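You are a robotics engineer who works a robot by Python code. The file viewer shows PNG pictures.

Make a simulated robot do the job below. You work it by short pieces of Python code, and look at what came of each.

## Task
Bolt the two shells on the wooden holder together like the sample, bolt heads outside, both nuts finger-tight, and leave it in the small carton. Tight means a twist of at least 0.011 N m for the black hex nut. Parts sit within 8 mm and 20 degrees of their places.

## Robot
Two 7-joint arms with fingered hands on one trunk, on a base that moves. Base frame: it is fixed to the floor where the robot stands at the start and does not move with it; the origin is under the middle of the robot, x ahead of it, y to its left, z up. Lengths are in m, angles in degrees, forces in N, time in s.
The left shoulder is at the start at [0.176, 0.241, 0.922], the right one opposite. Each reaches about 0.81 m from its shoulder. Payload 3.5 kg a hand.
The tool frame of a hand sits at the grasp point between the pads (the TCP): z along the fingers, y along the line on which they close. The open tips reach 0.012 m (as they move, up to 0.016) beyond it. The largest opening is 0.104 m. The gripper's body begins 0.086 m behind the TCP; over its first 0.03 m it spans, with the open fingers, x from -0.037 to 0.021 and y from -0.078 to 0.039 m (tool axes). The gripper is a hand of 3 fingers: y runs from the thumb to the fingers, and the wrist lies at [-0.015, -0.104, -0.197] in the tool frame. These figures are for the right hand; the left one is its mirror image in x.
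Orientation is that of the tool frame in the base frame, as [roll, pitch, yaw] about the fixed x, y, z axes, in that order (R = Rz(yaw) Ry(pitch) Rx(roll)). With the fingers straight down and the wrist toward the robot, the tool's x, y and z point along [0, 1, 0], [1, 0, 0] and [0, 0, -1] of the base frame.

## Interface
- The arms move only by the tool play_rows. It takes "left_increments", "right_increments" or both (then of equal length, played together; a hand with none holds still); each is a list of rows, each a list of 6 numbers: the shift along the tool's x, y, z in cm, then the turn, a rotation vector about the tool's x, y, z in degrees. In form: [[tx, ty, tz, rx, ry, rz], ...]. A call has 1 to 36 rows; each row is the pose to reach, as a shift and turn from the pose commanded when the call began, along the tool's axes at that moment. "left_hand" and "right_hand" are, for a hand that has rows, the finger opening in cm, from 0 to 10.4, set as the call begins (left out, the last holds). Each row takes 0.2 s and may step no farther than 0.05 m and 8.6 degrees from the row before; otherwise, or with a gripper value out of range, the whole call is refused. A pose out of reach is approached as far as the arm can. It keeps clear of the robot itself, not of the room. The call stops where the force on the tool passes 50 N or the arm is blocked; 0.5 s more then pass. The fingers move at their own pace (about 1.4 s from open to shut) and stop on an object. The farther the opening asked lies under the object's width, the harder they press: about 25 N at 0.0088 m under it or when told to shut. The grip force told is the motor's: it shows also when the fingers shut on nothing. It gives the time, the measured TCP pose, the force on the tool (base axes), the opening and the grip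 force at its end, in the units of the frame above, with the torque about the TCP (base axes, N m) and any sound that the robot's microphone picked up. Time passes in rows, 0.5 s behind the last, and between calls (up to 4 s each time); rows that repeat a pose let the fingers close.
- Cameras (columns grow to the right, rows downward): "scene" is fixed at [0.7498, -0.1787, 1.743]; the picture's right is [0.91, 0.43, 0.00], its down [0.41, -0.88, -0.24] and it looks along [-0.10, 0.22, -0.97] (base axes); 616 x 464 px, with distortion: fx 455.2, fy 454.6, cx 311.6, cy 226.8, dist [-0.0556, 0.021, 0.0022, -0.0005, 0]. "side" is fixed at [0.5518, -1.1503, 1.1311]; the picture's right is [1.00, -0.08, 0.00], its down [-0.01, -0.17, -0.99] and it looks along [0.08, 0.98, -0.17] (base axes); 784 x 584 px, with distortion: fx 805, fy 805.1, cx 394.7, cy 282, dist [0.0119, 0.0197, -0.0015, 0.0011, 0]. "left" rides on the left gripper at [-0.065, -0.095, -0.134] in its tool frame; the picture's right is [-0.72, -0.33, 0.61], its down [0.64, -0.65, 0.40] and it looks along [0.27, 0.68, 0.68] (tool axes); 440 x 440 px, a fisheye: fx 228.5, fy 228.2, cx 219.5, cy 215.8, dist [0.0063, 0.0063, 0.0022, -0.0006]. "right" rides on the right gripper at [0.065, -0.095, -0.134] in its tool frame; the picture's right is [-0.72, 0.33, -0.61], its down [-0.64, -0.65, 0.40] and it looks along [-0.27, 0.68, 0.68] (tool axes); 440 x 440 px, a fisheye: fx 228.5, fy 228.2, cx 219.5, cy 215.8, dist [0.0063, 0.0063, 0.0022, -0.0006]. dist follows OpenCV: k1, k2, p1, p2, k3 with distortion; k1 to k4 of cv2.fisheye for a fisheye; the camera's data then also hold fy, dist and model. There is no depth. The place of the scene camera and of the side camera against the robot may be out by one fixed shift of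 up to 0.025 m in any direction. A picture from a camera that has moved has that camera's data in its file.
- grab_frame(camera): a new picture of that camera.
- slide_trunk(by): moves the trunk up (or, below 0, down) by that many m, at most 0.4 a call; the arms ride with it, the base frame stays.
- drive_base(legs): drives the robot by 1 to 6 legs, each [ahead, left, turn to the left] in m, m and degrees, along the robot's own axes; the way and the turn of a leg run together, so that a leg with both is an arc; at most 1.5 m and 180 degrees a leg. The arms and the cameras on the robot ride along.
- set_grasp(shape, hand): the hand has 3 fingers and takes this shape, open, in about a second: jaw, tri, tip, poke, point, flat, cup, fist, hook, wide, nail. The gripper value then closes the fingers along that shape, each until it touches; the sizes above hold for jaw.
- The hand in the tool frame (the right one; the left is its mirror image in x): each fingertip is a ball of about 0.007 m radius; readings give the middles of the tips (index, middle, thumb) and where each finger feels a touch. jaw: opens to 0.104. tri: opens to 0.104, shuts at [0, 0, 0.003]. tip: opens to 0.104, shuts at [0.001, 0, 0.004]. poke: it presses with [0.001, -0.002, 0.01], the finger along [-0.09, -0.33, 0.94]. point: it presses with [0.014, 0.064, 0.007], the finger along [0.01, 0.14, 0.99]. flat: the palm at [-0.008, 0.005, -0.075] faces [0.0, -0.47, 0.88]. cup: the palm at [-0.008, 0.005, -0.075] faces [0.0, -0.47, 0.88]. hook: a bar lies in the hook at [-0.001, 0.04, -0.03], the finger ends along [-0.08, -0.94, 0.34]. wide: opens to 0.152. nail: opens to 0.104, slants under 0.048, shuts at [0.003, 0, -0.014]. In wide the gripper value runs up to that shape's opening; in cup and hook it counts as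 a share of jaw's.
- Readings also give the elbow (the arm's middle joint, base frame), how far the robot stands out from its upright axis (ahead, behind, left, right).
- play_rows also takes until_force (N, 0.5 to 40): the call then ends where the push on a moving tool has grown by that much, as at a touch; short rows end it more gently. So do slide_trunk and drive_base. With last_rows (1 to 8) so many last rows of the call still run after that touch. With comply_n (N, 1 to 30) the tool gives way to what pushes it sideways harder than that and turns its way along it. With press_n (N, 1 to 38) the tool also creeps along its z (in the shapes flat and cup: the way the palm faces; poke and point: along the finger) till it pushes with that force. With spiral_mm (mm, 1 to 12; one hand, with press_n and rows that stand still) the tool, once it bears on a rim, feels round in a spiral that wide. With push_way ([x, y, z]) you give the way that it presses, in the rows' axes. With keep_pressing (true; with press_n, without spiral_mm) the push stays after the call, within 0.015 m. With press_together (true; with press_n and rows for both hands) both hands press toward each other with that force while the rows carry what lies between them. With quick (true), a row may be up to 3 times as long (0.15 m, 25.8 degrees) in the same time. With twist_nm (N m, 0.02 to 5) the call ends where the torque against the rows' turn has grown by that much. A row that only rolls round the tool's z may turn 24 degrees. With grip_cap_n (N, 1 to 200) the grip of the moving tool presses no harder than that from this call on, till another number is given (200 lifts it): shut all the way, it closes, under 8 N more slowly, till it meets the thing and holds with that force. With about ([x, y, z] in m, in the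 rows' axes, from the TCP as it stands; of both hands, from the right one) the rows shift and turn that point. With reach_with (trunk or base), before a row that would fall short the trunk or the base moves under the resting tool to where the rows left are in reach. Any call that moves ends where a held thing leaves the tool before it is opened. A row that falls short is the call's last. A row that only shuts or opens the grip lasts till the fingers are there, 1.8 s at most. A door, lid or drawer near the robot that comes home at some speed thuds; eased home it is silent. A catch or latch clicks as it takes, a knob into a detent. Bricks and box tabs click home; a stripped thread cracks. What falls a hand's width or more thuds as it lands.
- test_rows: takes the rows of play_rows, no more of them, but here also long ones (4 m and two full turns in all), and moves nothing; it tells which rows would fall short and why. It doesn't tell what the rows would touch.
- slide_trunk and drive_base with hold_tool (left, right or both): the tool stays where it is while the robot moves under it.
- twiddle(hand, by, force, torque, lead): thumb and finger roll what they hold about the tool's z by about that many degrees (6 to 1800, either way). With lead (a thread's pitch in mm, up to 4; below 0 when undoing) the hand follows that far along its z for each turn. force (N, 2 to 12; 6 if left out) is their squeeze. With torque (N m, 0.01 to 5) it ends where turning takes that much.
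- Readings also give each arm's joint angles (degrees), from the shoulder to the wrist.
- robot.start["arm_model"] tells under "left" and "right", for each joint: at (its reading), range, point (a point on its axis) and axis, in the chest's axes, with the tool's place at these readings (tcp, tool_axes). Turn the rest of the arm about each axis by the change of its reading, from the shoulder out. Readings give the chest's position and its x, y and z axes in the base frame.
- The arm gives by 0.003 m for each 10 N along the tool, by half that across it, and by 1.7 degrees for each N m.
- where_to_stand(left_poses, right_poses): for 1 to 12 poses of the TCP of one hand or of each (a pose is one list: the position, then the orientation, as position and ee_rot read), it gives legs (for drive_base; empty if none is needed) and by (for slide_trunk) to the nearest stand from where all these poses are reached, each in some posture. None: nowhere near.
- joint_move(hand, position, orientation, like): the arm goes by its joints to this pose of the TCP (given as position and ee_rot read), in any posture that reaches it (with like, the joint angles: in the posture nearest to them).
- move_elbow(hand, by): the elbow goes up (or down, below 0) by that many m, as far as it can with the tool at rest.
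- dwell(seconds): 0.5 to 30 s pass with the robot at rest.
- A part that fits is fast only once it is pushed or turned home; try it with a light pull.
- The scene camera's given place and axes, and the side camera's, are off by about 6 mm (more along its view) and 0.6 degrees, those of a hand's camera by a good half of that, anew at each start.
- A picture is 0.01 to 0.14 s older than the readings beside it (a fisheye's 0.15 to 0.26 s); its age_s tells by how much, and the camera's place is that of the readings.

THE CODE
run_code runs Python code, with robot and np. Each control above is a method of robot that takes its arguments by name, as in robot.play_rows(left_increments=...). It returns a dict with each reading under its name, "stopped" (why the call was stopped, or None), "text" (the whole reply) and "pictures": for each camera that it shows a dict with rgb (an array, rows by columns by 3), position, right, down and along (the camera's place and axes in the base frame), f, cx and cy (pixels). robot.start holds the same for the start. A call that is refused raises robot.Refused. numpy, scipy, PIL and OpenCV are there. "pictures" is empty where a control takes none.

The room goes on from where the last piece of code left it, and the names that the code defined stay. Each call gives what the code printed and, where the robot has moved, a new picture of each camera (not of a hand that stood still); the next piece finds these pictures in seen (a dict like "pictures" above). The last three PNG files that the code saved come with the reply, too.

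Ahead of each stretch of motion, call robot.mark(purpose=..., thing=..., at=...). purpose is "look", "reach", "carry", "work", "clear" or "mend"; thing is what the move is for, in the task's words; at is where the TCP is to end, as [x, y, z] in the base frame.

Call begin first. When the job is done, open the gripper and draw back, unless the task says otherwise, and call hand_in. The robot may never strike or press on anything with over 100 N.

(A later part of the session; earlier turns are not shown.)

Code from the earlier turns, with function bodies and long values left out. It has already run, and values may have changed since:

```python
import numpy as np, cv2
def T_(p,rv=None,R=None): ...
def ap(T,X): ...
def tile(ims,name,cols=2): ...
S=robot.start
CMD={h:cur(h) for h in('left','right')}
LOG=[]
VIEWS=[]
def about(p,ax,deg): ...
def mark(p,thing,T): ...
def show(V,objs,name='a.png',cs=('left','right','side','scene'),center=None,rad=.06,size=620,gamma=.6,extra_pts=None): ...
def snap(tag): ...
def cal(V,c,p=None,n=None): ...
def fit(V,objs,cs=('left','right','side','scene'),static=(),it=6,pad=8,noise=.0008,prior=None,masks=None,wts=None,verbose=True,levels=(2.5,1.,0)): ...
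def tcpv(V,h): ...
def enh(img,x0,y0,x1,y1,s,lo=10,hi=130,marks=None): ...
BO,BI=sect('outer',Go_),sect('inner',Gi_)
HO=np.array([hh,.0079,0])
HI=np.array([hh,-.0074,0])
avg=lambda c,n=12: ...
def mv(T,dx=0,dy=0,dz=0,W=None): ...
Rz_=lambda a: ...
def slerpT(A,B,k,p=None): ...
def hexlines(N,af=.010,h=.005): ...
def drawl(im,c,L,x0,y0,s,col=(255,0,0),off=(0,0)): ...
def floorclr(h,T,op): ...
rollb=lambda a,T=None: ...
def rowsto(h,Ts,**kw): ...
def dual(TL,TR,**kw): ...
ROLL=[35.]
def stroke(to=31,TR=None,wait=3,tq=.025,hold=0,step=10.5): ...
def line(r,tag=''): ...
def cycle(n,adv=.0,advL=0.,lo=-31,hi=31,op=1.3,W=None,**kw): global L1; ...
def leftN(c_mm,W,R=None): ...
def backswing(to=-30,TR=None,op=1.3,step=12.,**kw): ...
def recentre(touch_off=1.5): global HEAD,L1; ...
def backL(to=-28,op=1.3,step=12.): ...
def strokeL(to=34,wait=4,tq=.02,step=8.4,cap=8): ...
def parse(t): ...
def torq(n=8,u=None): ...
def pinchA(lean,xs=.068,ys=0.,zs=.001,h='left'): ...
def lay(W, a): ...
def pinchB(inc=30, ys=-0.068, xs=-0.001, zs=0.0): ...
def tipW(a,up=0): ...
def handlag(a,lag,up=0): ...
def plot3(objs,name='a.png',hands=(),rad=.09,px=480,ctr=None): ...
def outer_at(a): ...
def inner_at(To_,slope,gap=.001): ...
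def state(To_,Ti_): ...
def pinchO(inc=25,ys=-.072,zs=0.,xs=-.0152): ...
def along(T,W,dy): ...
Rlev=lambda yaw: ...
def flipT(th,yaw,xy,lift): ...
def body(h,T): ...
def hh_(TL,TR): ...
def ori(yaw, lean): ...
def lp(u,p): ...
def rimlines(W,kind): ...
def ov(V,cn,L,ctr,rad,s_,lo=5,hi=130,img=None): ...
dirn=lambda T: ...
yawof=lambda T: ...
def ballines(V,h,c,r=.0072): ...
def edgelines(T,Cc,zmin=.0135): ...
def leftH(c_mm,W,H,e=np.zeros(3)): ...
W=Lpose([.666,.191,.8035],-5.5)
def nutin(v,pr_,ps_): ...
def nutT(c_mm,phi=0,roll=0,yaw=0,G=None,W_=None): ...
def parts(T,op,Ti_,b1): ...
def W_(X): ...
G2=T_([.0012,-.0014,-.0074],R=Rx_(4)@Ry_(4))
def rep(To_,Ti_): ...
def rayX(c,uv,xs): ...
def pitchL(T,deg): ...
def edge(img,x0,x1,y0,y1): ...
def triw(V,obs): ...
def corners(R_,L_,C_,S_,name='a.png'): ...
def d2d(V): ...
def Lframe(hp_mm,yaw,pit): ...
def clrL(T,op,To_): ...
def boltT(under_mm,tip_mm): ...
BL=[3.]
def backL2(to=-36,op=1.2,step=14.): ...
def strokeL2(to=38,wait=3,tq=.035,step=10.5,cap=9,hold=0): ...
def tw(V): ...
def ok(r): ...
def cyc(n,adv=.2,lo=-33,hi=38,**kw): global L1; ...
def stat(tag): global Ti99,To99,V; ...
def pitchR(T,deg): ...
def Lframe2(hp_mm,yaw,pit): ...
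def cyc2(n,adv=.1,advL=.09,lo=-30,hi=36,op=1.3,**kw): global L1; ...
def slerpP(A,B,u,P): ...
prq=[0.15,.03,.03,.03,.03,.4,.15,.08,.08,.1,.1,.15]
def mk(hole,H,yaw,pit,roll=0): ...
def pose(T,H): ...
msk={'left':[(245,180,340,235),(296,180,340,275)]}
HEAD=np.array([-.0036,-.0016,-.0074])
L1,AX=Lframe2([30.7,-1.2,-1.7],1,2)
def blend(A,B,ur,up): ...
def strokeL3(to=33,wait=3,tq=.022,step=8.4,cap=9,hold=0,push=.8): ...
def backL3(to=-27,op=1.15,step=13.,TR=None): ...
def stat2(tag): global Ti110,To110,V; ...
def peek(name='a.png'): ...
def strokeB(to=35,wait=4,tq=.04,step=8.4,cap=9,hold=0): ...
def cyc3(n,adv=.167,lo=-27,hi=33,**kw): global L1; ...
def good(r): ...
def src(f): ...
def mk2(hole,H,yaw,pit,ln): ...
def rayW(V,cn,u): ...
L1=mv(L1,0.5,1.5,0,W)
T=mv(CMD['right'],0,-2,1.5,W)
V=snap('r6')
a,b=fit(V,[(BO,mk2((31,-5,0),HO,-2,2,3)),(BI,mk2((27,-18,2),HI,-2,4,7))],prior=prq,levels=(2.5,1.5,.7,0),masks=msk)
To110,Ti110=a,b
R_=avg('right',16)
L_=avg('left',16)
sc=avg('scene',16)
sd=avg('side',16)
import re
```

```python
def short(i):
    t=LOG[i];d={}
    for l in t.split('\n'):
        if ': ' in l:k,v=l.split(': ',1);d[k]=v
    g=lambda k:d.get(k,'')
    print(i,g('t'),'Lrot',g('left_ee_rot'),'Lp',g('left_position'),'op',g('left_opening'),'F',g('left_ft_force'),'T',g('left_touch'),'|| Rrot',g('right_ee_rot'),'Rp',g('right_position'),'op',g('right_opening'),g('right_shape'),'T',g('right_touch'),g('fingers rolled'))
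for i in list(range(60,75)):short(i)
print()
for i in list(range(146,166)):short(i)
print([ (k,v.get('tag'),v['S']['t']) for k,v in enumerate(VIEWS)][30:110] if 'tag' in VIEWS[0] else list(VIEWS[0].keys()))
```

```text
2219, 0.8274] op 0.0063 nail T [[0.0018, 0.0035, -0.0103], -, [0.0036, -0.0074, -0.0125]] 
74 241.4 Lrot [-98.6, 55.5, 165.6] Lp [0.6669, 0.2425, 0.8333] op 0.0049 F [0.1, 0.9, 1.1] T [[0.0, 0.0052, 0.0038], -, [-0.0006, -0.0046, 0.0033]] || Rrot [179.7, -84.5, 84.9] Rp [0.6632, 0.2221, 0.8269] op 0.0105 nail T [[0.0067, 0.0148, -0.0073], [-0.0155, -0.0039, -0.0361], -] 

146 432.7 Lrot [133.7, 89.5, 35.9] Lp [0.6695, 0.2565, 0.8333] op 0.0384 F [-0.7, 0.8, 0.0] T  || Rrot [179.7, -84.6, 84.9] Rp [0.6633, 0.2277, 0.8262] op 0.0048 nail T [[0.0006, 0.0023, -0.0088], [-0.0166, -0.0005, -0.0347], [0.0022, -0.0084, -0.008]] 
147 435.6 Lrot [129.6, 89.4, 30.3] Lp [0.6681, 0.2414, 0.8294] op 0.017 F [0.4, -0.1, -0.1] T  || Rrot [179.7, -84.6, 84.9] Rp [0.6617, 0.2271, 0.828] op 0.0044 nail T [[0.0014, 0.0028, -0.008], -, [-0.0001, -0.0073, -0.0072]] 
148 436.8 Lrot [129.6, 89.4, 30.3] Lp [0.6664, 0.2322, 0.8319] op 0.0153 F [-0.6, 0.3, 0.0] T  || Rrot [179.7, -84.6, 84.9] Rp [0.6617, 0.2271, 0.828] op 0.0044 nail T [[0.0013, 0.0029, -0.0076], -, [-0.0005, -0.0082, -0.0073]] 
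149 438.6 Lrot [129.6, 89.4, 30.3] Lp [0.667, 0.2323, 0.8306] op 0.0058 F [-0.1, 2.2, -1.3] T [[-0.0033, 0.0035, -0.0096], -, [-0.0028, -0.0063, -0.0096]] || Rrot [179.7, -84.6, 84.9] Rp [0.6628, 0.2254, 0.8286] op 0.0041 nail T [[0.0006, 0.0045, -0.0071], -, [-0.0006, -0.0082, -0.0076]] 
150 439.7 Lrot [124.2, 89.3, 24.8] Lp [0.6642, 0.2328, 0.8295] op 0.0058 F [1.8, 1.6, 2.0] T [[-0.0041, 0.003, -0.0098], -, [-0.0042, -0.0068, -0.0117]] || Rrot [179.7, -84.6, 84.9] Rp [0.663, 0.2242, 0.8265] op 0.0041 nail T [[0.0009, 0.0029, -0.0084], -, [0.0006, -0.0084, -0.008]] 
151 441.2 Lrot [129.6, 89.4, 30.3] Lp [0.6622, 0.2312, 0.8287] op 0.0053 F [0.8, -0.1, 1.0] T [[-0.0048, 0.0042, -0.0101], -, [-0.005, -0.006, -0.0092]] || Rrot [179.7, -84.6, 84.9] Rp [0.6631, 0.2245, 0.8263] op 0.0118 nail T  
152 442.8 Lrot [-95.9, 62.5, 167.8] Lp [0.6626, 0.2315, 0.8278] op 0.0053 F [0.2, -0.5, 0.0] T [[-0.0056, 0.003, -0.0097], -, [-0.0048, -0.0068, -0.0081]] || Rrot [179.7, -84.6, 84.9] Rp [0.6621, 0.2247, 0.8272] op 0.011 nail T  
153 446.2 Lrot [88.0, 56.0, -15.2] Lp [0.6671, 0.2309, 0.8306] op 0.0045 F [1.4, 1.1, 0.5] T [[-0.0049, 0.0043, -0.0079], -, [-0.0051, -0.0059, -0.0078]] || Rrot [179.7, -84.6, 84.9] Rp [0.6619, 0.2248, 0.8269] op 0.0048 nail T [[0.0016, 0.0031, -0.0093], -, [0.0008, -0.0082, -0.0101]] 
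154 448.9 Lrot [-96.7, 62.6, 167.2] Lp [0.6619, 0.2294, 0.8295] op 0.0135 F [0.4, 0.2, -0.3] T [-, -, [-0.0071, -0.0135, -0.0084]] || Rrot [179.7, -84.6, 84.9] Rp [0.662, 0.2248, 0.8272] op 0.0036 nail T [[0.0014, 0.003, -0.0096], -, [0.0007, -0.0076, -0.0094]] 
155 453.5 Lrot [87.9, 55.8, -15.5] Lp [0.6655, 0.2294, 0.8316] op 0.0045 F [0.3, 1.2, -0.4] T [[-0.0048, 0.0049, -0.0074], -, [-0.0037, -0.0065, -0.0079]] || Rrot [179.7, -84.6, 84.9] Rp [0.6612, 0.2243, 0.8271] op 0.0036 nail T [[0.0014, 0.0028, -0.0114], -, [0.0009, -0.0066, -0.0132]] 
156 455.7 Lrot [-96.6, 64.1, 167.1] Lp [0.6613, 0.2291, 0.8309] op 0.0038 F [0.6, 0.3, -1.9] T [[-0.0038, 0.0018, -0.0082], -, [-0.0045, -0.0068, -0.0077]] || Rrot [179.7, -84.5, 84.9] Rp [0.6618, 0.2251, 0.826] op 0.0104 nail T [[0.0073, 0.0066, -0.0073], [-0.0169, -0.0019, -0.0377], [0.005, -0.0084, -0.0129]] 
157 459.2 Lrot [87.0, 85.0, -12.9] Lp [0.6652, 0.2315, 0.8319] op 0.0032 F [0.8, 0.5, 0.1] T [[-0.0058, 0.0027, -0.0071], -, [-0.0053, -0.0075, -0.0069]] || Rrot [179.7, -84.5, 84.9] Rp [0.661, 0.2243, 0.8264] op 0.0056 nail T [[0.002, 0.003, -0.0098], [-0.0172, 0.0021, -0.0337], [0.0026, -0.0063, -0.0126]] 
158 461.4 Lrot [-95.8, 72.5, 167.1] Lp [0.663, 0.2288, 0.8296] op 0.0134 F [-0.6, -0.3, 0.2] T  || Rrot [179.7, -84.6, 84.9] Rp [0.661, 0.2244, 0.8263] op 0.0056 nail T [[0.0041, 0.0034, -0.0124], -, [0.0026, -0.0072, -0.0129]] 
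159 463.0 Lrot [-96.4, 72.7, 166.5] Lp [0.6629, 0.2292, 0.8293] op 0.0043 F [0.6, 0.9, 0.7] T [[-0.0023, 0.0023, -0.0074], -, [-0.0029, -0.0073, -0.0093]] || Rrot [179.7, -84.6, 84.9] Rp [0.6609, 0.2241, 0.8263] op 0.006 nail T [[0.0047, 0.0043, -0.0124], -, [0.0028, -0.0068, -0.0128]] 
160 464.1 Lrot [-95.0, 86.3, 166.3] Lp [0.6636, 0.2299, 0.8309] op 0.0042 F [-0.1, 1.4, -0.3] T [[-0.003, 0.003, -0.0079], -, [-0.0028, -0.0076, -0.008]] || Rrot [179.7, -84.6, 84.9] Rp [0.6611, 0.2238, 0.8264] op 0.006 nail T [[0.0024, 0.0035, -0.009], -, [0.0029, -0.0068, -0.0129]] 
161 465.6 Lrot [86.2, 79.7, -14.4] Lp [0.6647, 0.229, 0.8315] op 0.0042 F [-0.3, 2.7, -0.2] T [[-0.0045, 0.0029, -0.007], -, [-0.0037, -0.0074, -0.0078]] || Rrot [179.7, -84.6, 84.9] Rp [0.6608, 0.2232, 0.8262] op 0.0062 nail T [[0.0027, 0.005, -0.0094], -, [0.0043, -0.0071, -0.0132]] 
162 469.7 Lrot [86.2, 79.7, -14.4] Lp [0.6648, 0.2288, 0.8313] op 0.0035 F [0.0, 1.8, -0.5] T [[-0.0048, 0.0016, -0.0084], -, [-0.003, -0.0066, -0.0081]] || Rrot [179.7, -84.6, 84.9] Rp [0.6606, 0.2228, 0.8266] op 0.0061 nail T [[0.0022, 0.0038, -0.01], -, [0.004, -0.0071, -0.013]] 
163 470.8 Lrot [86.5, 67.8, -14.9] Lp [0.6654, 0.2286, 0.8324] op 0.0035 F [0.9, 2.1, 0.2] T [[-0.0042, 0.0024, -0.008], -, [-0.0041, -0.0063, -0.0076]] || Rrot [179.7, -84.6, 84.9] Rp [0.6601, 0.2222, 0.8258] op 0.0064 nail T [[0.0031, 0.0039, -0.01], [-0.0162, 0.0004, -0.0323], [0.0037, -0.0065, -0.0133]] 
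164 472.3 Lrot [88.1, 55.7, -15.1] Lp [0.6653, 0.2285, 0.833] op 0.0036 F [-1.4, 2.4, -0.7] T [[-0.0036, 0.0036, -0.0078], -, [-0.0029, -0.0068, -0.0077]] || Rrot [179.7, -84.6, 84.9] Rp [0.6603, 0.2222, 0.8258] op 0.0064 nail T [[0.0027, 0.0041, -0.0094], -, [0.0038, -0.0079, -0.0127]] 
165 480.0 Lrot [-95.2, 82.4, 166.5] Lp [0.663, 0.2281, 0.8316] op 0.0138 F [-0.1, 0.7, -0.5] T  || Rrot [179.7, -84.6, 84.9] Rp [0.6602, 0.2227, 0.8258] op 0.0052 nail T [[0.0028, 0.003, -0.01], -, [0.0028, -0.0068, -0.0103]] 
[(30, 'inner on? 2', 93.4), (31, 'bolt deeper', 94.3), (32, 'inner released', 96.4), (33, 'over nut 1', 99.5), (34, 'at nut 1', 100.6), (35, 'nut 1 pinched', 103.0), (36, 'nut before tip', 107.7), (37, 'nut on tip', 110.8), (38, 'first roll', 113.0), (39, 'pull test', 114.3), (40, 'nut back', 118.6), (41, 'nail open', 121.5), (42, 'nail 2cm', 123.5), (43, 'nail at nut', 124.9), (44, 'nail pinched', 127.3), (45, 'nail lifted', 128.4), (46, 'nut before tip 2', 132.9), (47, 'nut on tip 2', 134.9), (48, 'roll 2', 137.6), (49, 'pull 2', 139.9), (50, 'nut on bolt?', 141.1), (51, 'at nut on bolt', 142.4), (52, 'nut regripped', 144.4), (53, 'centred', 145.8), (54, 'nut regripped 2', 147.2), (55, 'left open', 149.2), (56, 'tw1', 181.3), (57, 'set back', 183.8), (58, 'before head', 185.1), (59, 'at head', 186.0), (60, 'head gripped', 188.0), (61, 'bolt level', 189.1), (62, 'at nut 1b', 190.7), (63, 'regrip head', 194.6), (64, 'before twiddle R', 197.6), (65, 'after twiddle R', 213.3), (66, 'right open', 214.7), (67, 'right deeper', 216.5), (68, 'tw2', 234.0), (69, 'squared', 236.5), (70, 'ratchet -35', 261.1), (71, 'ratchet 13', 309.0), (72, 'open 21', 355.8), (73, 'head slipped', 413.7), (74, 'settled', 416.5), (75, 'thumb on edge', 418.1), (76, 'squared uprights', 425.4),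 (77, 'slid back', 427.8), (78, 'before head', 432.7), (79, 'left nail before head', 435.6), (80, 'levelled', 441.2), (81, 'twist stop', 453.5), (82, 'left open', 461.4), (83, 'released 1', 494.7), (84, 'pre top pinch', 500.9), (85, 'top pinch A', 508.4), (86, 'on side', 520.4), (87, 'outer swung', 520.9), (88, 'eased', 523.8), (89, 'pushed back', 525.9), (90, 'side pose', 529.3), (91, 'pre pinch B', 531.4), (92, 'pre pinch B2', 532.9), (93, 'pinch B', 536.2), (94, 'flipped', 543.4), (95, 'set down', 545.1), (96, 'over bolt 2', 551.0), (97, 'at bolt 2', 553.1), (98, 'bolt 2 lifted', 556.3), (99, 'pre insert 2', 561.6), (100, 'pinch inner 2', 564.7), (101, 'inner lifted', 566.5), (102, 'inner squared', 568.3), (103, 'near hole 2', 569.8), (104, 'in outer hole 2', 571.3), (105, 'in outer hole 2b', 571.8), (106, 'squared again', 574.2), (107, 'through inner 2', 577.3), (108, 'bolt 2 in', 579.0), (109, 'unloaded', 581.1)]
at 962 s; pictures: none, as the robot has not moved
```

```python
def dd(i):
    d={}
    for l in LOG[i].split('\n'):
        if ': ' in l:k,v=l.split(': ',1);d[k]=v
    return d
def tm(s):
    if not s:return '--'
    try:
        t=eval(s.replace('-,','None,').replace('-]','None]'))
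        return ' '.join('-' if x is None else '(%d,%d,%d)'%tuple(np.round(np.array(x)*1000)) for x in t)
    except Exception as e:return s
def sh2(i):
    d=dd(i)
    try:
        lp=np.array(eval(d['left_position']));rp=np.array(eval(d['right_position']))
        print(i,d['t'],'dy %.1f dz %.1f'%((lp-rp)[1]*1000,(lp-rp)[2]*1000),'Fy',eval(d['left_ft_force'])[1],'L',d['left_opening'],tm(d.get('left_touch')),'| R',d['right_opening'],tm(d.get('right_touch')))
    except Exception as e:print(i,'?',e)
for i in range(76,138,3):sh2(i)
print()
for i in range(300,len(LOG)):sh2(i)
```

```text
76 247.6 dy 20.6 dz 6.4 Fy -1.0 L 0.0046 (-1,4,4) - (-2,-6,5) | R 0.0102 (7,9,-7) (-15,-5,-35) -
79 257.2 dy 20.8 dz 5.9 Fy 2.4 L 0.0051 (-2,5,3) - (-1,-5,3) | R 0.0063 (3,5,-11) - (2,-6,-12)
82 264.3 dy 20.2 dz 5.6 Fy 1.6 L 0.0033 (-1,5,4) - (-1,-5,4) | R 0.0062 (4,5,-11) - (3,-6,-12)
85 272.5 dy 21.2 dz 6.1 Fy 0.6 L 0.0047 (-1,5,4) - (-1,-5,3) | R 0.0114 - (-17,-4,-35) -
88 281.0 dy 19.7 dz 5.3 Fy 1.8 L 0.0051 (-1,5,4) - (-1,-6,2) | R 0.0056 (2,4,-10) - (3,-7,-12)
91 289.3 dy 19.0 dz 5.9 Fy 0.7 L 0.0064 (-1,5,4) - (-1,-5,4) | R 0.0106 (7,8,-6) (-17,-4,-36) -
94 298.0 dy 19.4 dz 5.8 Fy 1.3 L 0.0049 (0,5,5) - (-2,-4,3) | R 0.0053 (3,4,-10) - (4,-7,-11)
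97 306.2 dy 17.8 dz 5.1 Fy -1.0 L 0.0046 (-1,5,4) - (-1,-5,3) | R 0.0116 --
100 314.3 dy 19.3 dz 6.2 Fy 0.2 L 0.0045 (-1,5,4) - (0,-4,3) | R 0.0041 (4,2,-12) - (4,-8,-10)
103 321.0 dy 21.5 dz 7.0 Fy 2.8 L 0.0047 (-2,4,3) - (-2,-6,4) | R 0.0049 (3,3,-8) - (3,-7,-8)
106 328.7 dy 19.1 dz 5.4 Fy -0.2 L 0.0053 (-2,5,4) - (-1,-5,3) | R 0.0135 - (-16,-4,-38) -
109 337.0 dy 18.6 dz 4.0 Fy 2.0 L 0.0067 (-1,4,4) - (-1,-4,4) | R 0.0052 (3,3,-8) - (3,-7,-9)
112 345.0 dy 17.8 dz 5.2 Fy 0.7 L 0.0068 (-1,5,3) - (0,-5,4) | R 0.0131 (6,16,-7) (-15,-6,-36) -
115 353.3 dy 19.0 dz 4.4 Fy 0.9 L 0.0048 (-2,6,4) - (0,-4,3) | R 0.0053 (3,4,-9) - (3,-6,-9)
118 361.1 dy 18.2 dz 2.9 Fy 0.0 L 0.0054 (0,6,4) - (-1,-5,4) | R 0.0104 (9,13,-10) - -
121 369.4 dy 19.5 dz 3.5 Fy -0.2 L 0.005 (-1,5,4) - (-1,-4,3) | R 0.0051 (4,4,-8) - (5,-7,-9)
124 377.6 dy 18.7 dz 5.3 Fy 1.7 L 0.0045 (-1,5,4) - (-1,-6,4) | R 0.0113 (9,13,-9) (-15,-6,-35) -
127 386.0 dy 18.1 dz 5.4 Fy 2.1 L 0.0045 (-1,6,5) - (0,-5,3) | R 0.0049 (4,5,-8) - (5,-7,-9)
130 393.9 dy 17.9 dz 6.7 Fy 1.6 L 0.0046 (-2,5,4) - (-1,-7,4) | R 0.01 (6,13,-7) (-15,-8,-40) -
133 402.6 dy 17.6 dz 4.3 Fy 1.4 L 0.0037 (0,7,5) - (0,-4,3) | R 0.0043 (4,4,-9) (-14,-6,-36) (6,-7,-9)
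136 410.9 dy 18.5 dz 5.7 Fy 0.8 L 0.003 (-5,2,4) - (-4,-2,2) | R 0.0095 (6,14,-7) (-16,-4,-34) -

300 805.6 dy 13.6 dz 3.5 Fy 0.2 L 0.0115 - - (-8,-13,-9) | R 0.0063 (2,4,-8) - (1,-7,-8)
301 809.3 dy 13.3 dz 3.1 Fy 1.6 L 0.004 (-4,4,-8) - (-3,-6,-8) | R 0.0066 (2,5,-9) - (0,-8,-7)
302 811.9 dy 13.4 dz 2.5 Fy 1.1 L 0.0127 -- | R 0.0059 (2,4,-9) - (0,-7,-9)
303 815.3 dy 10.8 dz 3.1 Fy -0.4 L 0.0041 (-6,3,-6) - (-5,-6,-8) | R 0.0034 (2,4,-11) - (2,-4,-14)
304 817.9 dy 13.9 dz 3.0 Fy 0.0 L 0.0117 -- | R 0.0017 (0,3,-9) - (1,-5,-11)
305 818.9 dy 14.2 dz 9.0 Fy 1.2 L 0.0117 -- | R 0.0129 - (-17,2,-37) -
306 819.7 dy 18.4 dz 8.7 Fy -0.2 L 0.0117 -- | R 0.0113 - (-17,2,-37) -
307 821.9 dy 14.2 dz 7.7 Fy 0.7 L 0.0117 - - (-6,-14,-7) | R 0.0051 (2,4,-7) - (2,-7,-8)
308 825.1 dy 17.3 dz 6.6 Fy 2.0 L 0.0031 (-5,3,-7) - (-4,-7,-9) | R 0.0052 (2,5,-6) - (2,-7,-8)
309 827.7 dy 15.3 dz 5.4 Fy 0.4 L 0.0122 -- | R 0.0052 (3,4,-7) - (2,-7,-8)
310 831.4 dy 15.3 dz 7.8 Fy 1.3 L 0.0039 (-4,3,-7) - (-4,-6,-8) | R 0.0055 (4,5,-8) - (3,-8,-8)
311 834.2 dy 16.1 dz 5.3 Fy 1.8 L 0.013 - - (-6,-11,-8) | R 0.0049 (3,4,-8) - (3,-6,-8)
312 838.2 dy 16.5 dz 6.9 Fy 0.8 L 0.0025 (-6,4,-7) - (-5,-8,-7) | R 0.0049 (3,4,-8) - (3,-7,-7)
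313 840.8 dy 14.9 dz 6.2 Fy 0.2 L 0.0125 - - (-4,-12,-8) | R 0.0049 (4,4,-8) - (1,-8,-8)
314 844.2 dy 15.3 dz 7.7 Fy 2.1 L 0.0038 (-4,3,-9) - (-3,-8,-9) | R 0.0049 (3,4,-8) - (3,-8,-8)
315 846.8 dy 13.8 dz 6.9 Fy 1.3 L 0.012 - - (-7,-13,-8) | R 0.0046 (3,3,-7) - (4,-9,-8)
316 850.0 dy 16.5 dz 6.9 Fy 2.6 L 0.0044 (-5,4,-9) - (-4,-6,-8) | R 0.0047 (3,4,-6) - (4,-7,-8)
317 852.6 dy 15.1 dz 7.5 Fy 1.2 L 0.0104 - - (-6,-9,-9) | R 0.0046 (3,4,-7) - (4,-7,-8)
318 856.3 dy 15.1 dz 6.7 Fy 1.6 L 0.0037 (-5,4,-8) - (-4,-7,-8) | R 0.0047 (3,4,-7) - (4,-7,-7)
319 858.8 dy 14.3 dz 6.1 Fy 0.1 L 0.0122 - - (-7,-14,-7) | R 0.0046 (3,4,-7) - (4,-7,-8)
320 862.3 dy 15.8 dz 7.8 Fy 2.9 L 0.0041 (-4,3,-7) - (-5,-6,-8) | R 0.005 (2,5,-8) - (3,-9,-8)
321 864.9 dy 14.0 dz 5.6 Fy 0.5 L 0.0112 - - (-7,-12,-8) | R 0.0043 (2,4,-7) - (5,-6,-7)
322 868.4 dy 14.9 dz 7.2 Fy 2.9 L 0.0036 (-6,4,-8) - (-5,-6,-8) | R 0.0043 (2,4,-7) - (5,-6,-8)
323 870.9 dy 12.3 dz 5.6 Fy 0.1 L 0.0126 - - (-8,-15,-8) | R 0.0039 (4,3,-8) - (4,-7,-8)
324 874.2 dy 15.9 dz 5.9 Fy 1.3 L 0.005 (-4,3,-8) - (-3,-5,-8) | R 0.0039 (2,3,-8) - (2,-7,-8)
325 876.7 dy 13.0 dz 6.0 Fy 0.9 L 0.012 - - (-8,-13,-8) | R 0.0023 (3,3,-7) - (2,-7,-7)
326 878.1 dy 11.6 dz 6.9 Fy 0.3 L 0.0121 - - (-8,-13,-7) | R 0.0109 --
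327 881.7 dy 15.4 dz 7.6 Fy 2.2 L 0.0047 (-4,4,-8) - (-3,-6,-8) | R 0.005 (1,3,-8) - (1,-8,-8)
328 884.4 dy 14.7 dz 7.3 Fy 0.6 L 0.0113 - - (-7,-14,-8) | R 0.0053 (1,3,-8) - (1,-8,-8)
329 887.6 dy 16.3 dz 8.0 Fy 1.9 L 0.0037 (-4,4,-7) - (-4,-6,-8) | R 0.0054 (1,4,-8) - (1,-7,-8)
330 890.1 dy 14.6 dz 5.3 Fy 0.9 L 0.0124 - - (-8,-13,-8) | R 0.0054 (1,3,-8) - (0,-7,-8)
331 893.3 dy 14.6 dz 7.2 Fy 2.5 L 0.0047 (-3,4,-8) - (-3,-6,-8) | R 0.0054 (1,2,-8) - (2,-8,-8)
332 895.9 dy 14.0 dz 5.6 Fy 0.9 L 0.0118 - - (-8,-12,-7) | R 0.0053 (1,3,-8) - (1,-6,-8)
333 899.2 dy 13.1 dz 6.2 Fy 2.3 L 0.0045 (-3,5,-8) - (-2,-7,-8) | R 0.0054 (1,3,-8) - (2,-6,-8)
334 901.9 dy 14.0 dz 6.5 Fy 1.0 L 0.0126 - - (-8,-14,-9) | R 0.0051 (1,4,-9) - (1,-6,-8)
335 905.0 dy 15.1 dz 9.4 Fy 2.0 L 0.0045 (-4,4,-8) - (-2,-7,-8) | R 0.0051 (1,2,-8) - (2,-7,-8)
336 907.7 dy 13.3 dz 5.6 Fy -0.1 L 0.0123 - - (-8,-13,-8) | R 0.0045 (3,3,-7) - (3,-7,-8)
337 911.0 dy 17.1 dz 5.6 Fy 3.0 L 0.005 (-2,3,-9) - (-3,-6,-9) | R 0.0042 (5,3,-9) - (4,-7,-9)
338 913.5 dy 12.1 dz 6.3 Fy 1.3 L 0.0118 - - (-8,-12,-10) | R 0.0046 (4,4,-9) - (3,-6,-8)
339 916.8 dy 14.6 dz 6.1 Fy 3.0 L 0.0037 (-4,4,-8) - (-3,-8,-8) | R 0.0051 (4,4,-7) - (3,-6,-8)
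340 919.5 dy 13.5 dz 5.9 Fy 0.2 L 0.0092 - - (-8,-16,-9) | R 0.0023 (6,4,-6) - (8,-6,-8)
341 922.8 dy 13.2 dz 6.6 Fy 2.0 L 0.0038 (-6,2,-9) - (-5,-7,-9) | R 0.0023 (6,3,-7) - (10,-6,-8)
342 925.3 dy 12.3 dz 7.7 Fy -0.9 L 0.0109 - - (-7,-16,-8) | R 0.001 (6,0,-11) - -
343 927.0 dy 11.6 dz 6.1 Fy 0.4 L 0.0113 - - (-8,-15,-8) | R 0.0123 --
344 927.6 dy 10.2 dz 4.6 Fy 0.2 L 0.0112 - - (-8,-16,-8) | R 0.0123 --
345 931.1 dy 10.6 dz 5.3 Fy 2.9 L 0.0046 (-5,4,-9) - (-4,-6,-9) | R 0.0052 (1,3,-10) - (0,-7,-9)
346 933.7 dy 10.7 dz 3.5 Fy 0.0 L 0.0106 - - (-8,-12,-9) | R 0.0051 (3,2,-9) - (0,-7,-8)
347 936.9 dy 11.7 dz 3.8 Fy 2.4 L 0.0045 (-4,5,-10) - (-4,-6,-9) | R 0.0056 (1,4,-9) - (0,-6,-8)
348 939.4 dy 10.8 dz 4.0 Fy -0.1 L 0.0092 - - (-7,-13,-9) | R 0.0051 (1,4,-9) - (0,-6,-8)
349 942.7 dy 11.9 dz 2.1 Fy 1.2 L 0.0041 (-5,4,-11) - (-5,-6,-11) | R 0.0051 (0,4,-8) - (0,-6,-8)
350 945.3 dy 10.7 dz 3.3 Fy 0.8 L 0.0121 - - (-7,-15,-9) | R 0.0059 (-2,3,-8) - (-1,-7,-9)
351 949.1 dy 11.2 dz 5.4 Fy 1.3 L 0.0046 (-7,4,-8) - (-8,-7,-9) | R 0.0048 (5,2,-10) - (3,-8,-7)
352 951.8 dy 11.1 dz 4.1 Fy 0.1 L 0.009 - - (-9,-14,-10) | R 0.0 --
353 953.2 dy 11.7 dz 5.2 Fy 0.2 L 0.0109 - - (-8,-15,-8) | R 0.0166 - (-17,2,-29) -
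354 954.1 dy 9.1 dz 5.0 Fy 2.1 L 0.0109 - - (-8,-15,-7) | R 0.0122 - - (6,-7,-9)
355 958.0 dy 8.5 dz 5.2 Fy 2.0 L 0.0028 (-7,3,-13) - (-8,-5,-13) | R 0.004 (5,3,-7) - (5,-7,-8)
356 960.5 dy 10.3 dz 4.3 Fy 0.2 L 0.0098 - - (-6,-15,-9) | R 0.0002 --
357 962.3 dy 12.7 dz 4.5 Fy 1.2 L 0.0107 - - (-7,-13,-10) | R 0.016 - (-18,5,-28) -
at 962 s; pictures: none, as the robot has not moved
```

```python
show(V,[ap(To110,BO),ap(Ti110,BI)],'b.png',rad=.075,gamma=.7)
R_=avg('right',30);L_=avg('left',30);sc=avg('scene',30)
o,d=rayW(V,'left',(224.5,248))
print('head top');[print((o+d*(y-o[1])/d[1]).round(1)) for y in range(-1,7,2)]
print('nut hl',triw(V,[('right',(212.2,251)),('scene',(352.3,166.3))]))
# overlay candidate nut on the right picture
def nutW(c,ax,spin=0):
    ax=np.array(ax,float);ax/=np.linalg.norm(ax);y=np.array([0,0,-1.]);y-=ax*(y@ax);y/=np.linalg.norm(y)
    R=W[:3,:3]@np.c_[np.cross(y,ax),y,ax]@Rz_(spin);return T_(ap(W,np.array(c)/1000),R=R)
c=cal(V,'right');ims=[]
for cc,sp in(((24,-24.5,3),0),((24,-26,3),0),((24,-24.5,3),30)):
    N=nutW(cc,(.35,1,-.2),sp);im=enh(R_,195,238,230,268,18,0,110);ims.append(drawl(im.copy(),c,hexlines(N),195,238,18))
tile([enh(R_,195,238,230,268,18,0,110)]+ims,'a.png',2)
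```

```text
head top
[28.4 -1.  -5.2]
[30.1  1.  -4.3]
[31.7  3.  -3.3]
[33.3  5.  -2.4]
nut hl (array([ 29.8, -24.9,  -2.3]), array([ 0.6, -0.2, -0.1, -0.6]))
at 962 s; pictures: b.png, a.png
```

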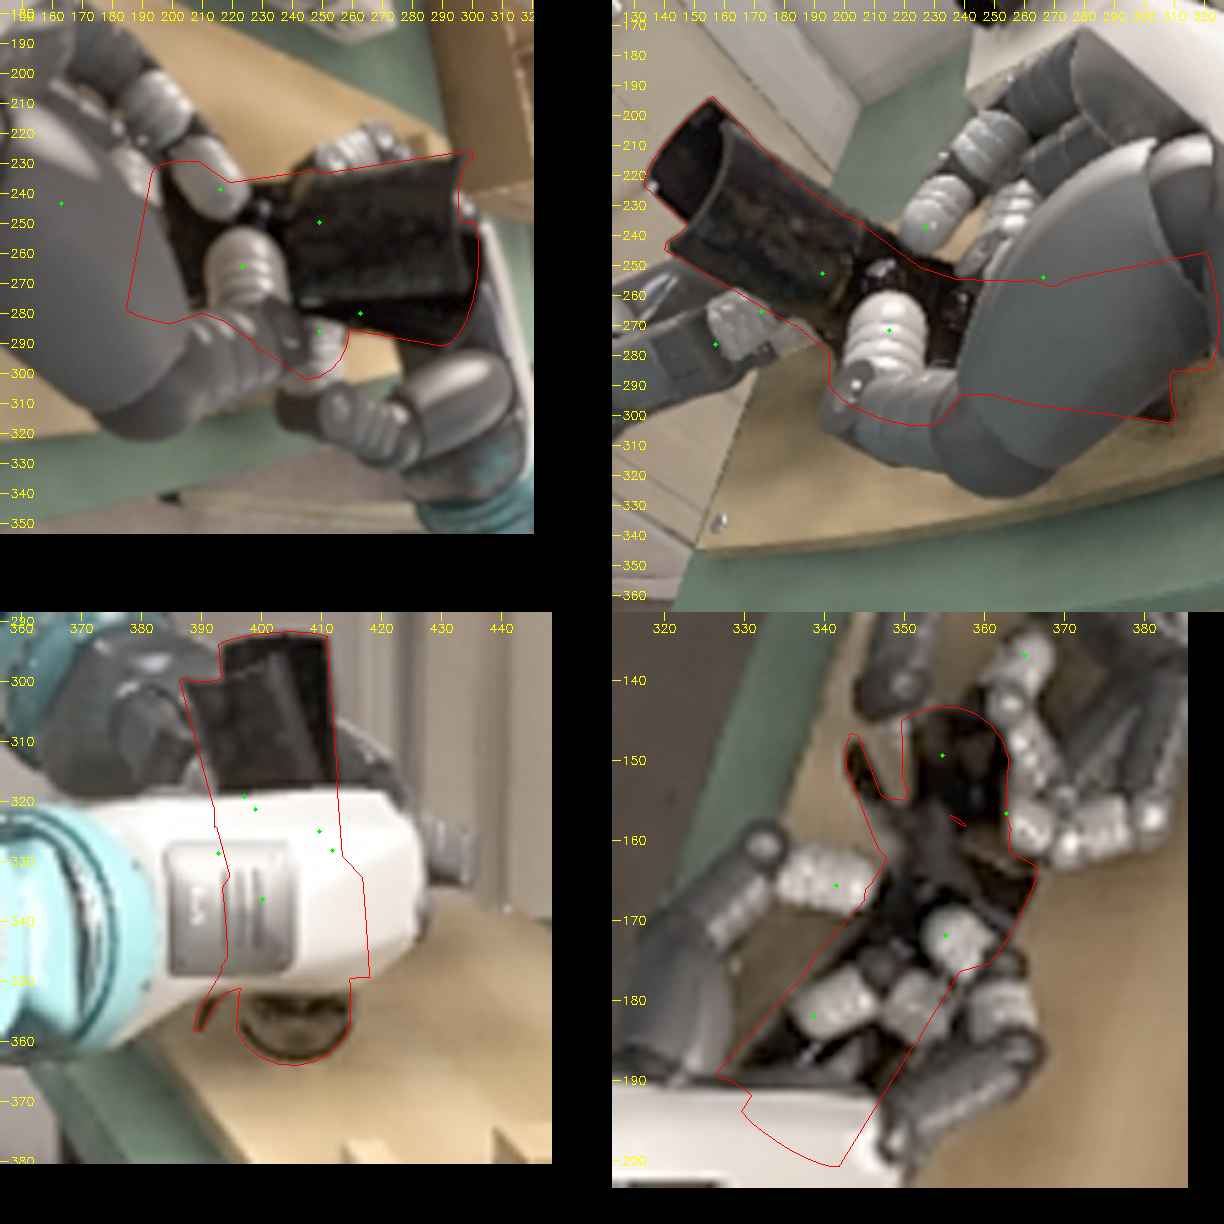

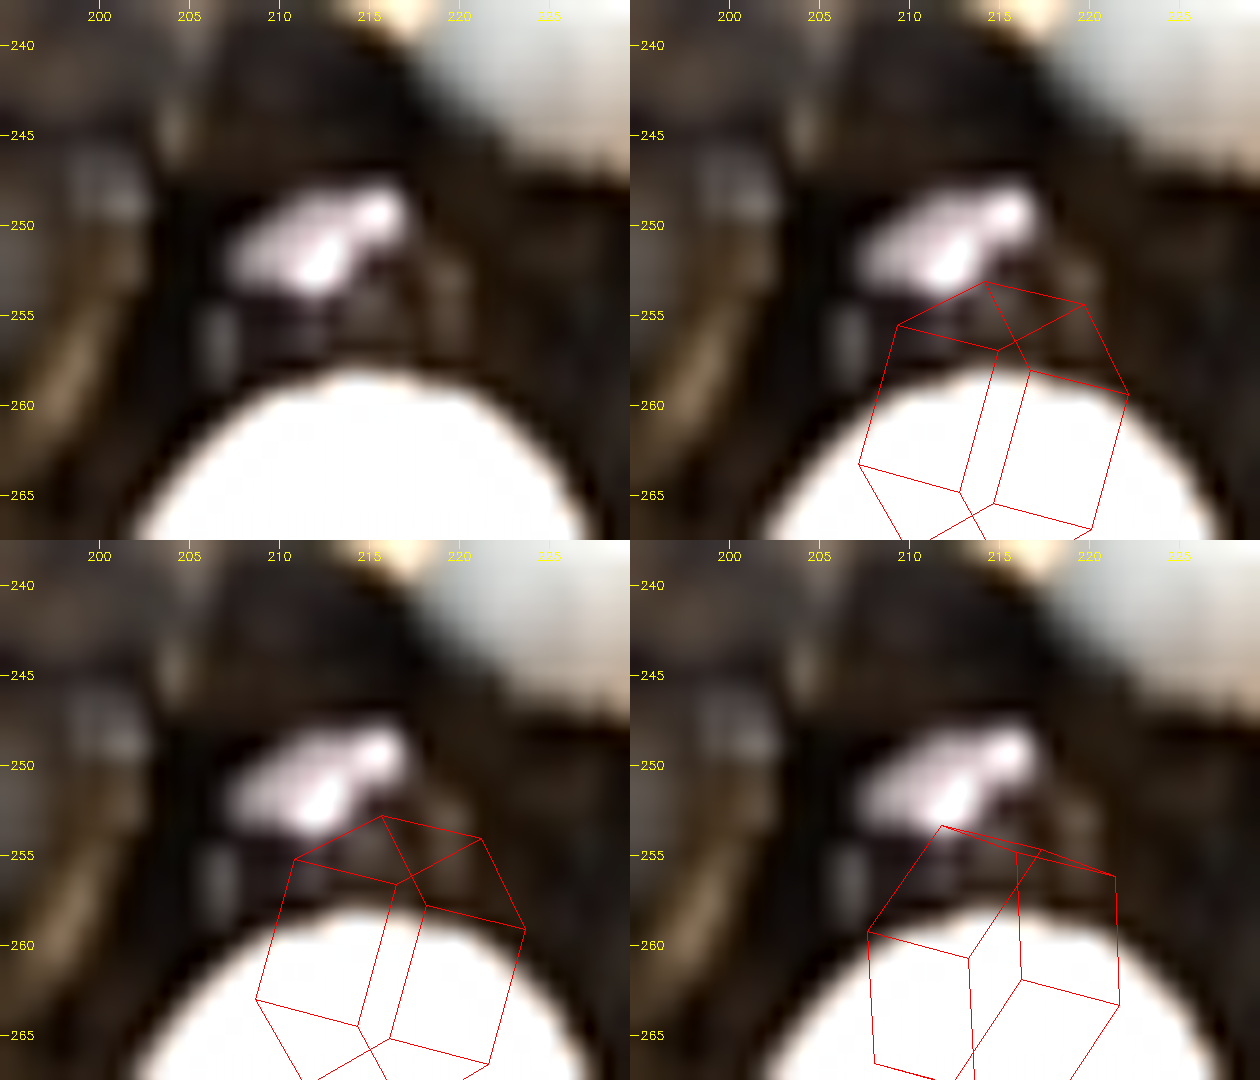

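```python
print('axis in W',(W[:3,:3].T@L1[:3,:3]@AX).round(3),'tool z',(W[:3,:3].T@L1[:3,2]).round(3),'L1 head',W_(ap(L1,HEAD)),'AX',AX.round(3))
print('right z',(W[:3,:3].T@CMD['right'][:3,2]).round(3),G2[:3,3])
print('bolt dir',(np.array([26.5,-24.3,.8])-[32,3.5,-3])/28.6)
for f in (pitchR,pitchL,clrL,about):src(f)
```

```text
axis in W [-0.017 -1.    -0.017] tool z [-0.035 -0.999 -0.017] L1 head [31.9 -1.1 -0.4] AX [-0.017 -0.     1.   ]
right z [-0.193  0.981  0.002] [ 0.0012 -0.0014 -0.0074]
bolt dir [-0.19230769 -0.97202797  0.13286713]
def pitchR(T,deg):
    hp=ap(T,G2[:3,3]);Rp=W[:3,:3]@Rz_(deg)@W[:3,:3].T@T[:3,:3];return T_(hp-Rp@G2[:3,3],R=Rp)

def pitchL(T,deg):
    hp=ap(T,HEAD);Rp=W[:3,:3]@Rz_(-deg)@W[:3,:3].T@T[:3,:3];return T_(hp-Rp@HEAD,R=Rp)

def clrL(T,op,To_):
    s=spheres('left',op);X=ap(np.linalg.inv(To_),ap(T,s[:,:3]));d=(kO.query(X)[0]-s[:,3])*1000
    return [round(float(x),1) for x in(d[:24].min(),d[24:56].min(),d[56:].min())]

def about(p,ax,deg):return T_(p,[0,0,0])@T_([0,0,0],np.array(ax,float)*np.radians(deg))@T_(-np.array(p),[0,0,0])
at 962 s; pictures: none, as the robot has not moved
```

```python
L1=mv(L1,-0.3,0.5,-2.0,W)
TL=mv(rollb(ROLL[0]),BL[0],0,0,W);TR=mv(CMD['right'],-0.6,3.3,-2.3,W)
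mark('mend','nut',TR)
r=dual([slerpT(CMD['left'],TL,u) for u in(.4,.8,1)],[slerpT(CMD['right'],TR,u) for u in(.4,.8,1)])
V=snap('r7');print(W_(ap(tcpv(V,'right'),G2[:3,3])),W_(ap(tcpv(V,'left'),HEAD)));line(r);peek()
```

```text
r7 205 left cam-cmd [-1.3 -0.5 -0. ] read-cmd [-0.1 -0.5 -0.6] rot [ 0.2 -0.3 -0.3]
r7 205 right cam-cmd [ 0.  -0.6  0.2] read-cmd [ 0.3 -1.4  0.5] rot [ 0.  -0.   0.1]
[ 24.9 -23.9  -0.6] [32.7 -1.2 -1.2]
 963.6 FL [0.4, 0.9, 0.1] FR [0.1, -1.5, 2.6] g 0.0 0.0 L [[-4, 5, -13], None, None] R [[6, 14, -6], [-18, 4, -29], None]
at 964 s; pictures: scene, right, side, a.png
```

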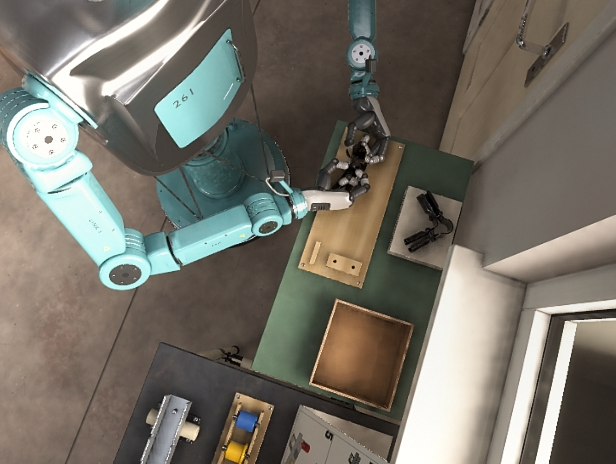

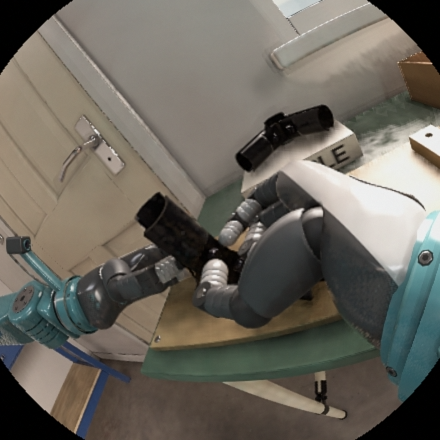

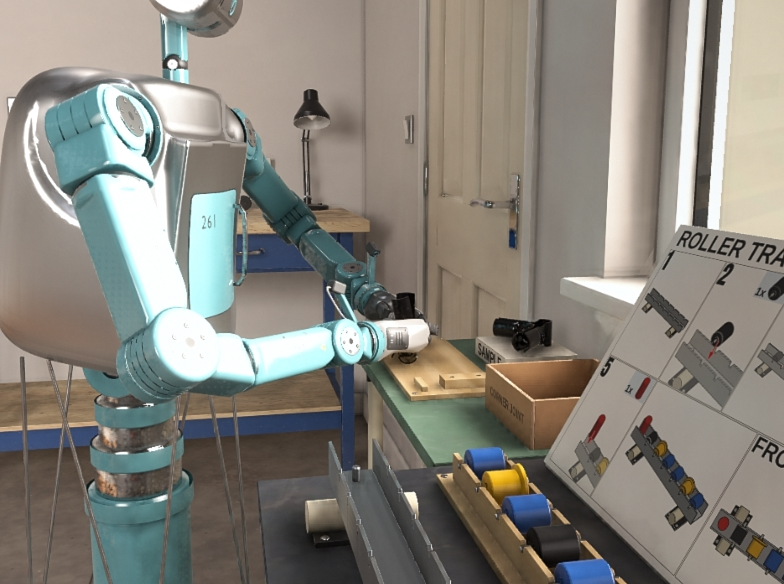

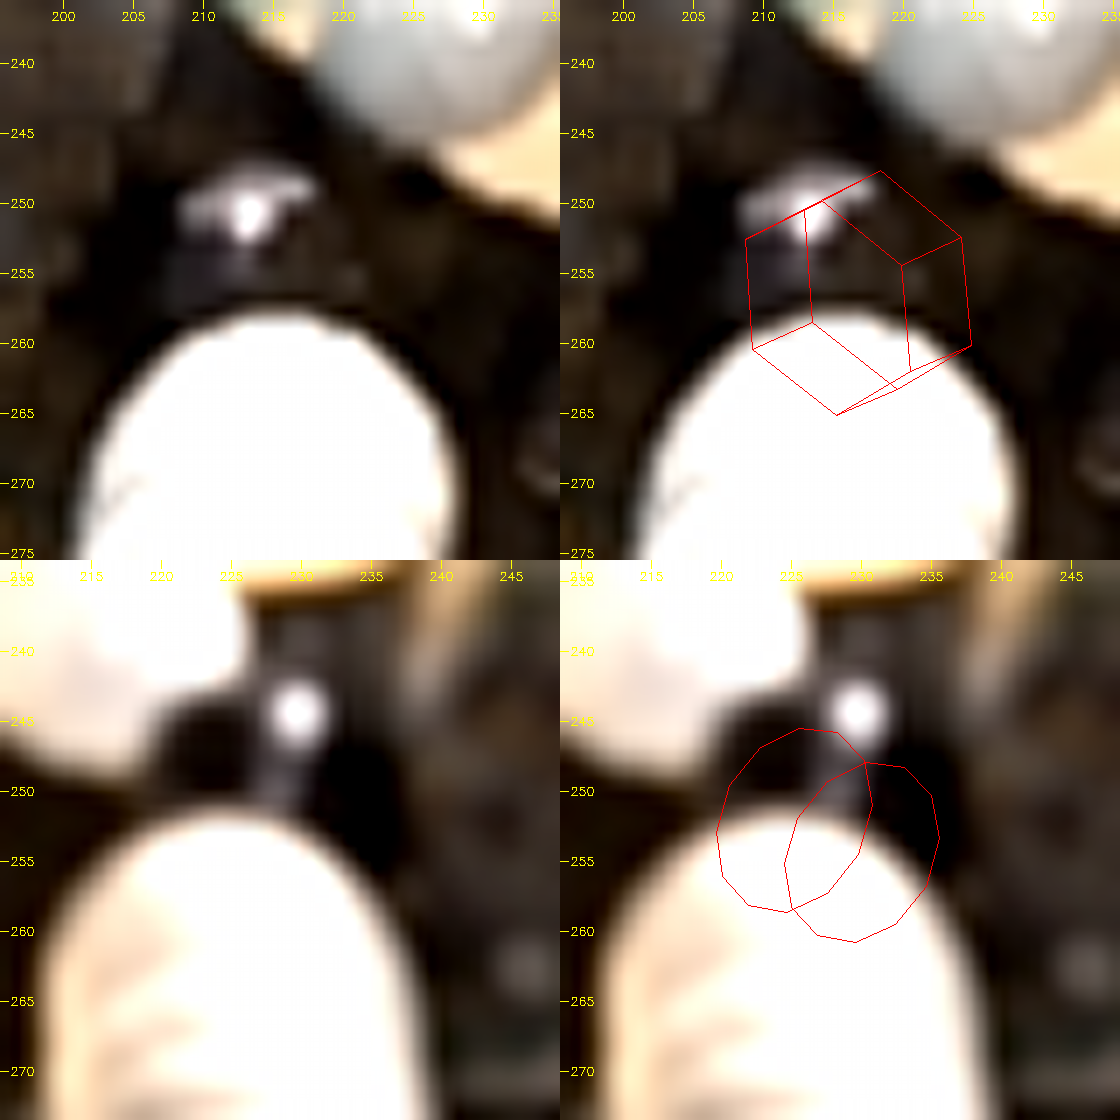

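```python
To110,Ti110=fit(V,[(BO,To110),(BI,Ti110)],prior=prq,levels=(1.5,.7,0),masks=msk);print(pose(To110,HO),pose(Ti110,HI));rep(To110,Ti110)
sc=avg('scene',30);tile([enh(sc,338,150,368,180,22,0,160)],'c.png',1)
o,d=rayW(V,'left',(222.6,247.5))
print('head top');[print((o+d*(y-o[1])/d[1]).round(1)) for y in range(1,9,2)]
o,d=rayW(V,'right',(214,255.3))
print('nut');[print((o+d*(y-o[1])/d[1]).round(1)) for y in range(-27,-18,2)]
```

```text
fit 209.7 moved [-0.3 -0.5 -1.9 -0.6  1.5  0.1  0.1  1.9 -3.1  0.2  2.3  0.5] cam offs [ 0.3  0.1  0.  -0.2 -0.2 -0.4]
([31.5, -4.7, -4.1], 'yaw -1.2 pitch 2.2 lean 2.6') ([26.3, -16.1, -1.8], 'yaw -10.2 pitch 2.8 lean 11.4')
nut [ 24.5 -24.1  -0.5] cmd [ 24.7 -23.3  -0.5] read [ 25.2 -24.7  -1. ] head [32.7 -1.  -1.5] outer hole [31.5 -4.7 -4.1] inner hole [ 26.3 -16.1  -1.8]
head top
[29.6  1.  -5.7]
[31.2  3.  -4.8]
[32.9  5.  -3.8]
[34.6  7.  -2.9]
nut
[ 30.2 -27.    1.7]
[ 28.7 -25.    0. ]
[ 27.3 -23.   -1.6]
[ 25.8 -21.   -3.3]
[ 24.3 -19.   -4.9]
at 964 s; pictures: c.png
```

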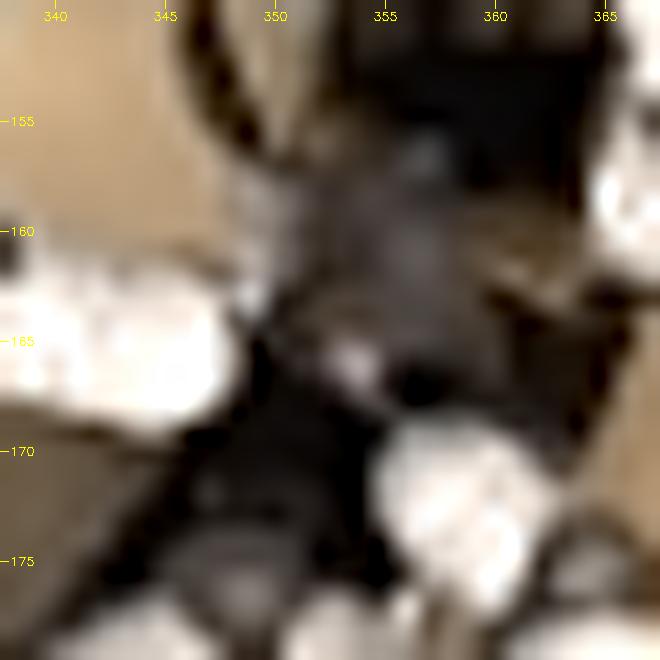

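```python
L1=mv(L1,-0.3,2.0,-1.5,W)
TL=mv(rollb(ROLL[0]),BL[0],0,0,W);TR=mv(CMD['right'],0.8,1.0,-0.8,W)
mark('mend','nut',TR)
us=(.3,.6,.9,1,1,1,1)
r=dual([slerpT(CMD['left'],TL,u) for u in us],[slerpT(CMD['right'],TR,u) for u in us],right_hand=0,grip_cap_n=9);line(r);print(S['right_opening'])
V=snap('r8');tw(V)
To110,Ti110=fit(V,[(BO,To110),(BI,Ti110)],prior=prq,levels=(1.5,.7,0),masks=msk);print(pose(To110,HO),pose(Ti110,HI));rep(To110,Ti110)
peek()
```

```text
965.9 FL [-0.28, 0.03, -0.54] FR [-0.05, -0.25, 0.01] g 0.2 4.2 L [None, None, [-7, -14, -10]] R [[0, 3, -8], None, [1, -8, -7]]
0.0044
r8 206 left cam-cmd [-0.9 -0.3  0.4] read-cmd [-1.4 -0.8  1.7] rot [ 0.2 -0.5 -0.3]
r8 206 right cam-cmd [ 0.3 -1.4  1.4] read-cmd [-0.4 -1.3  0.9] rot [0.  0.2 0.3]
right touch mid in W [ 26.2 -24.   -0.6]
fit 149.9 moved [-0.1  1.4  1.2  1.9  3.2 -0.   0.7 -0.2  0.8  1.2  0.4  0.1] cam offs [ 0.4  0.1  0.  -0.4 -0.3 -0.9]
([31.4, -3.3, -3.3], 'yaw 1.0 pitch 2.2 lean -1.1') ([26.7, -16.1, -0.5], 'yaw -9.0 pitch 2.7 lean 10.9')
nut [ 26.  -24.   -1.4] cmd [ 25.5 -22.3  -1.3] read [ 26.4 -23.6  -1. ] head [32.8  1.3 -3.5] outer hole [31.4 -3.3 -3.3] inner hole [ 26.7 -16.1  -0.5]
at 966 s; pictures: scene, right, side, a.png
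```

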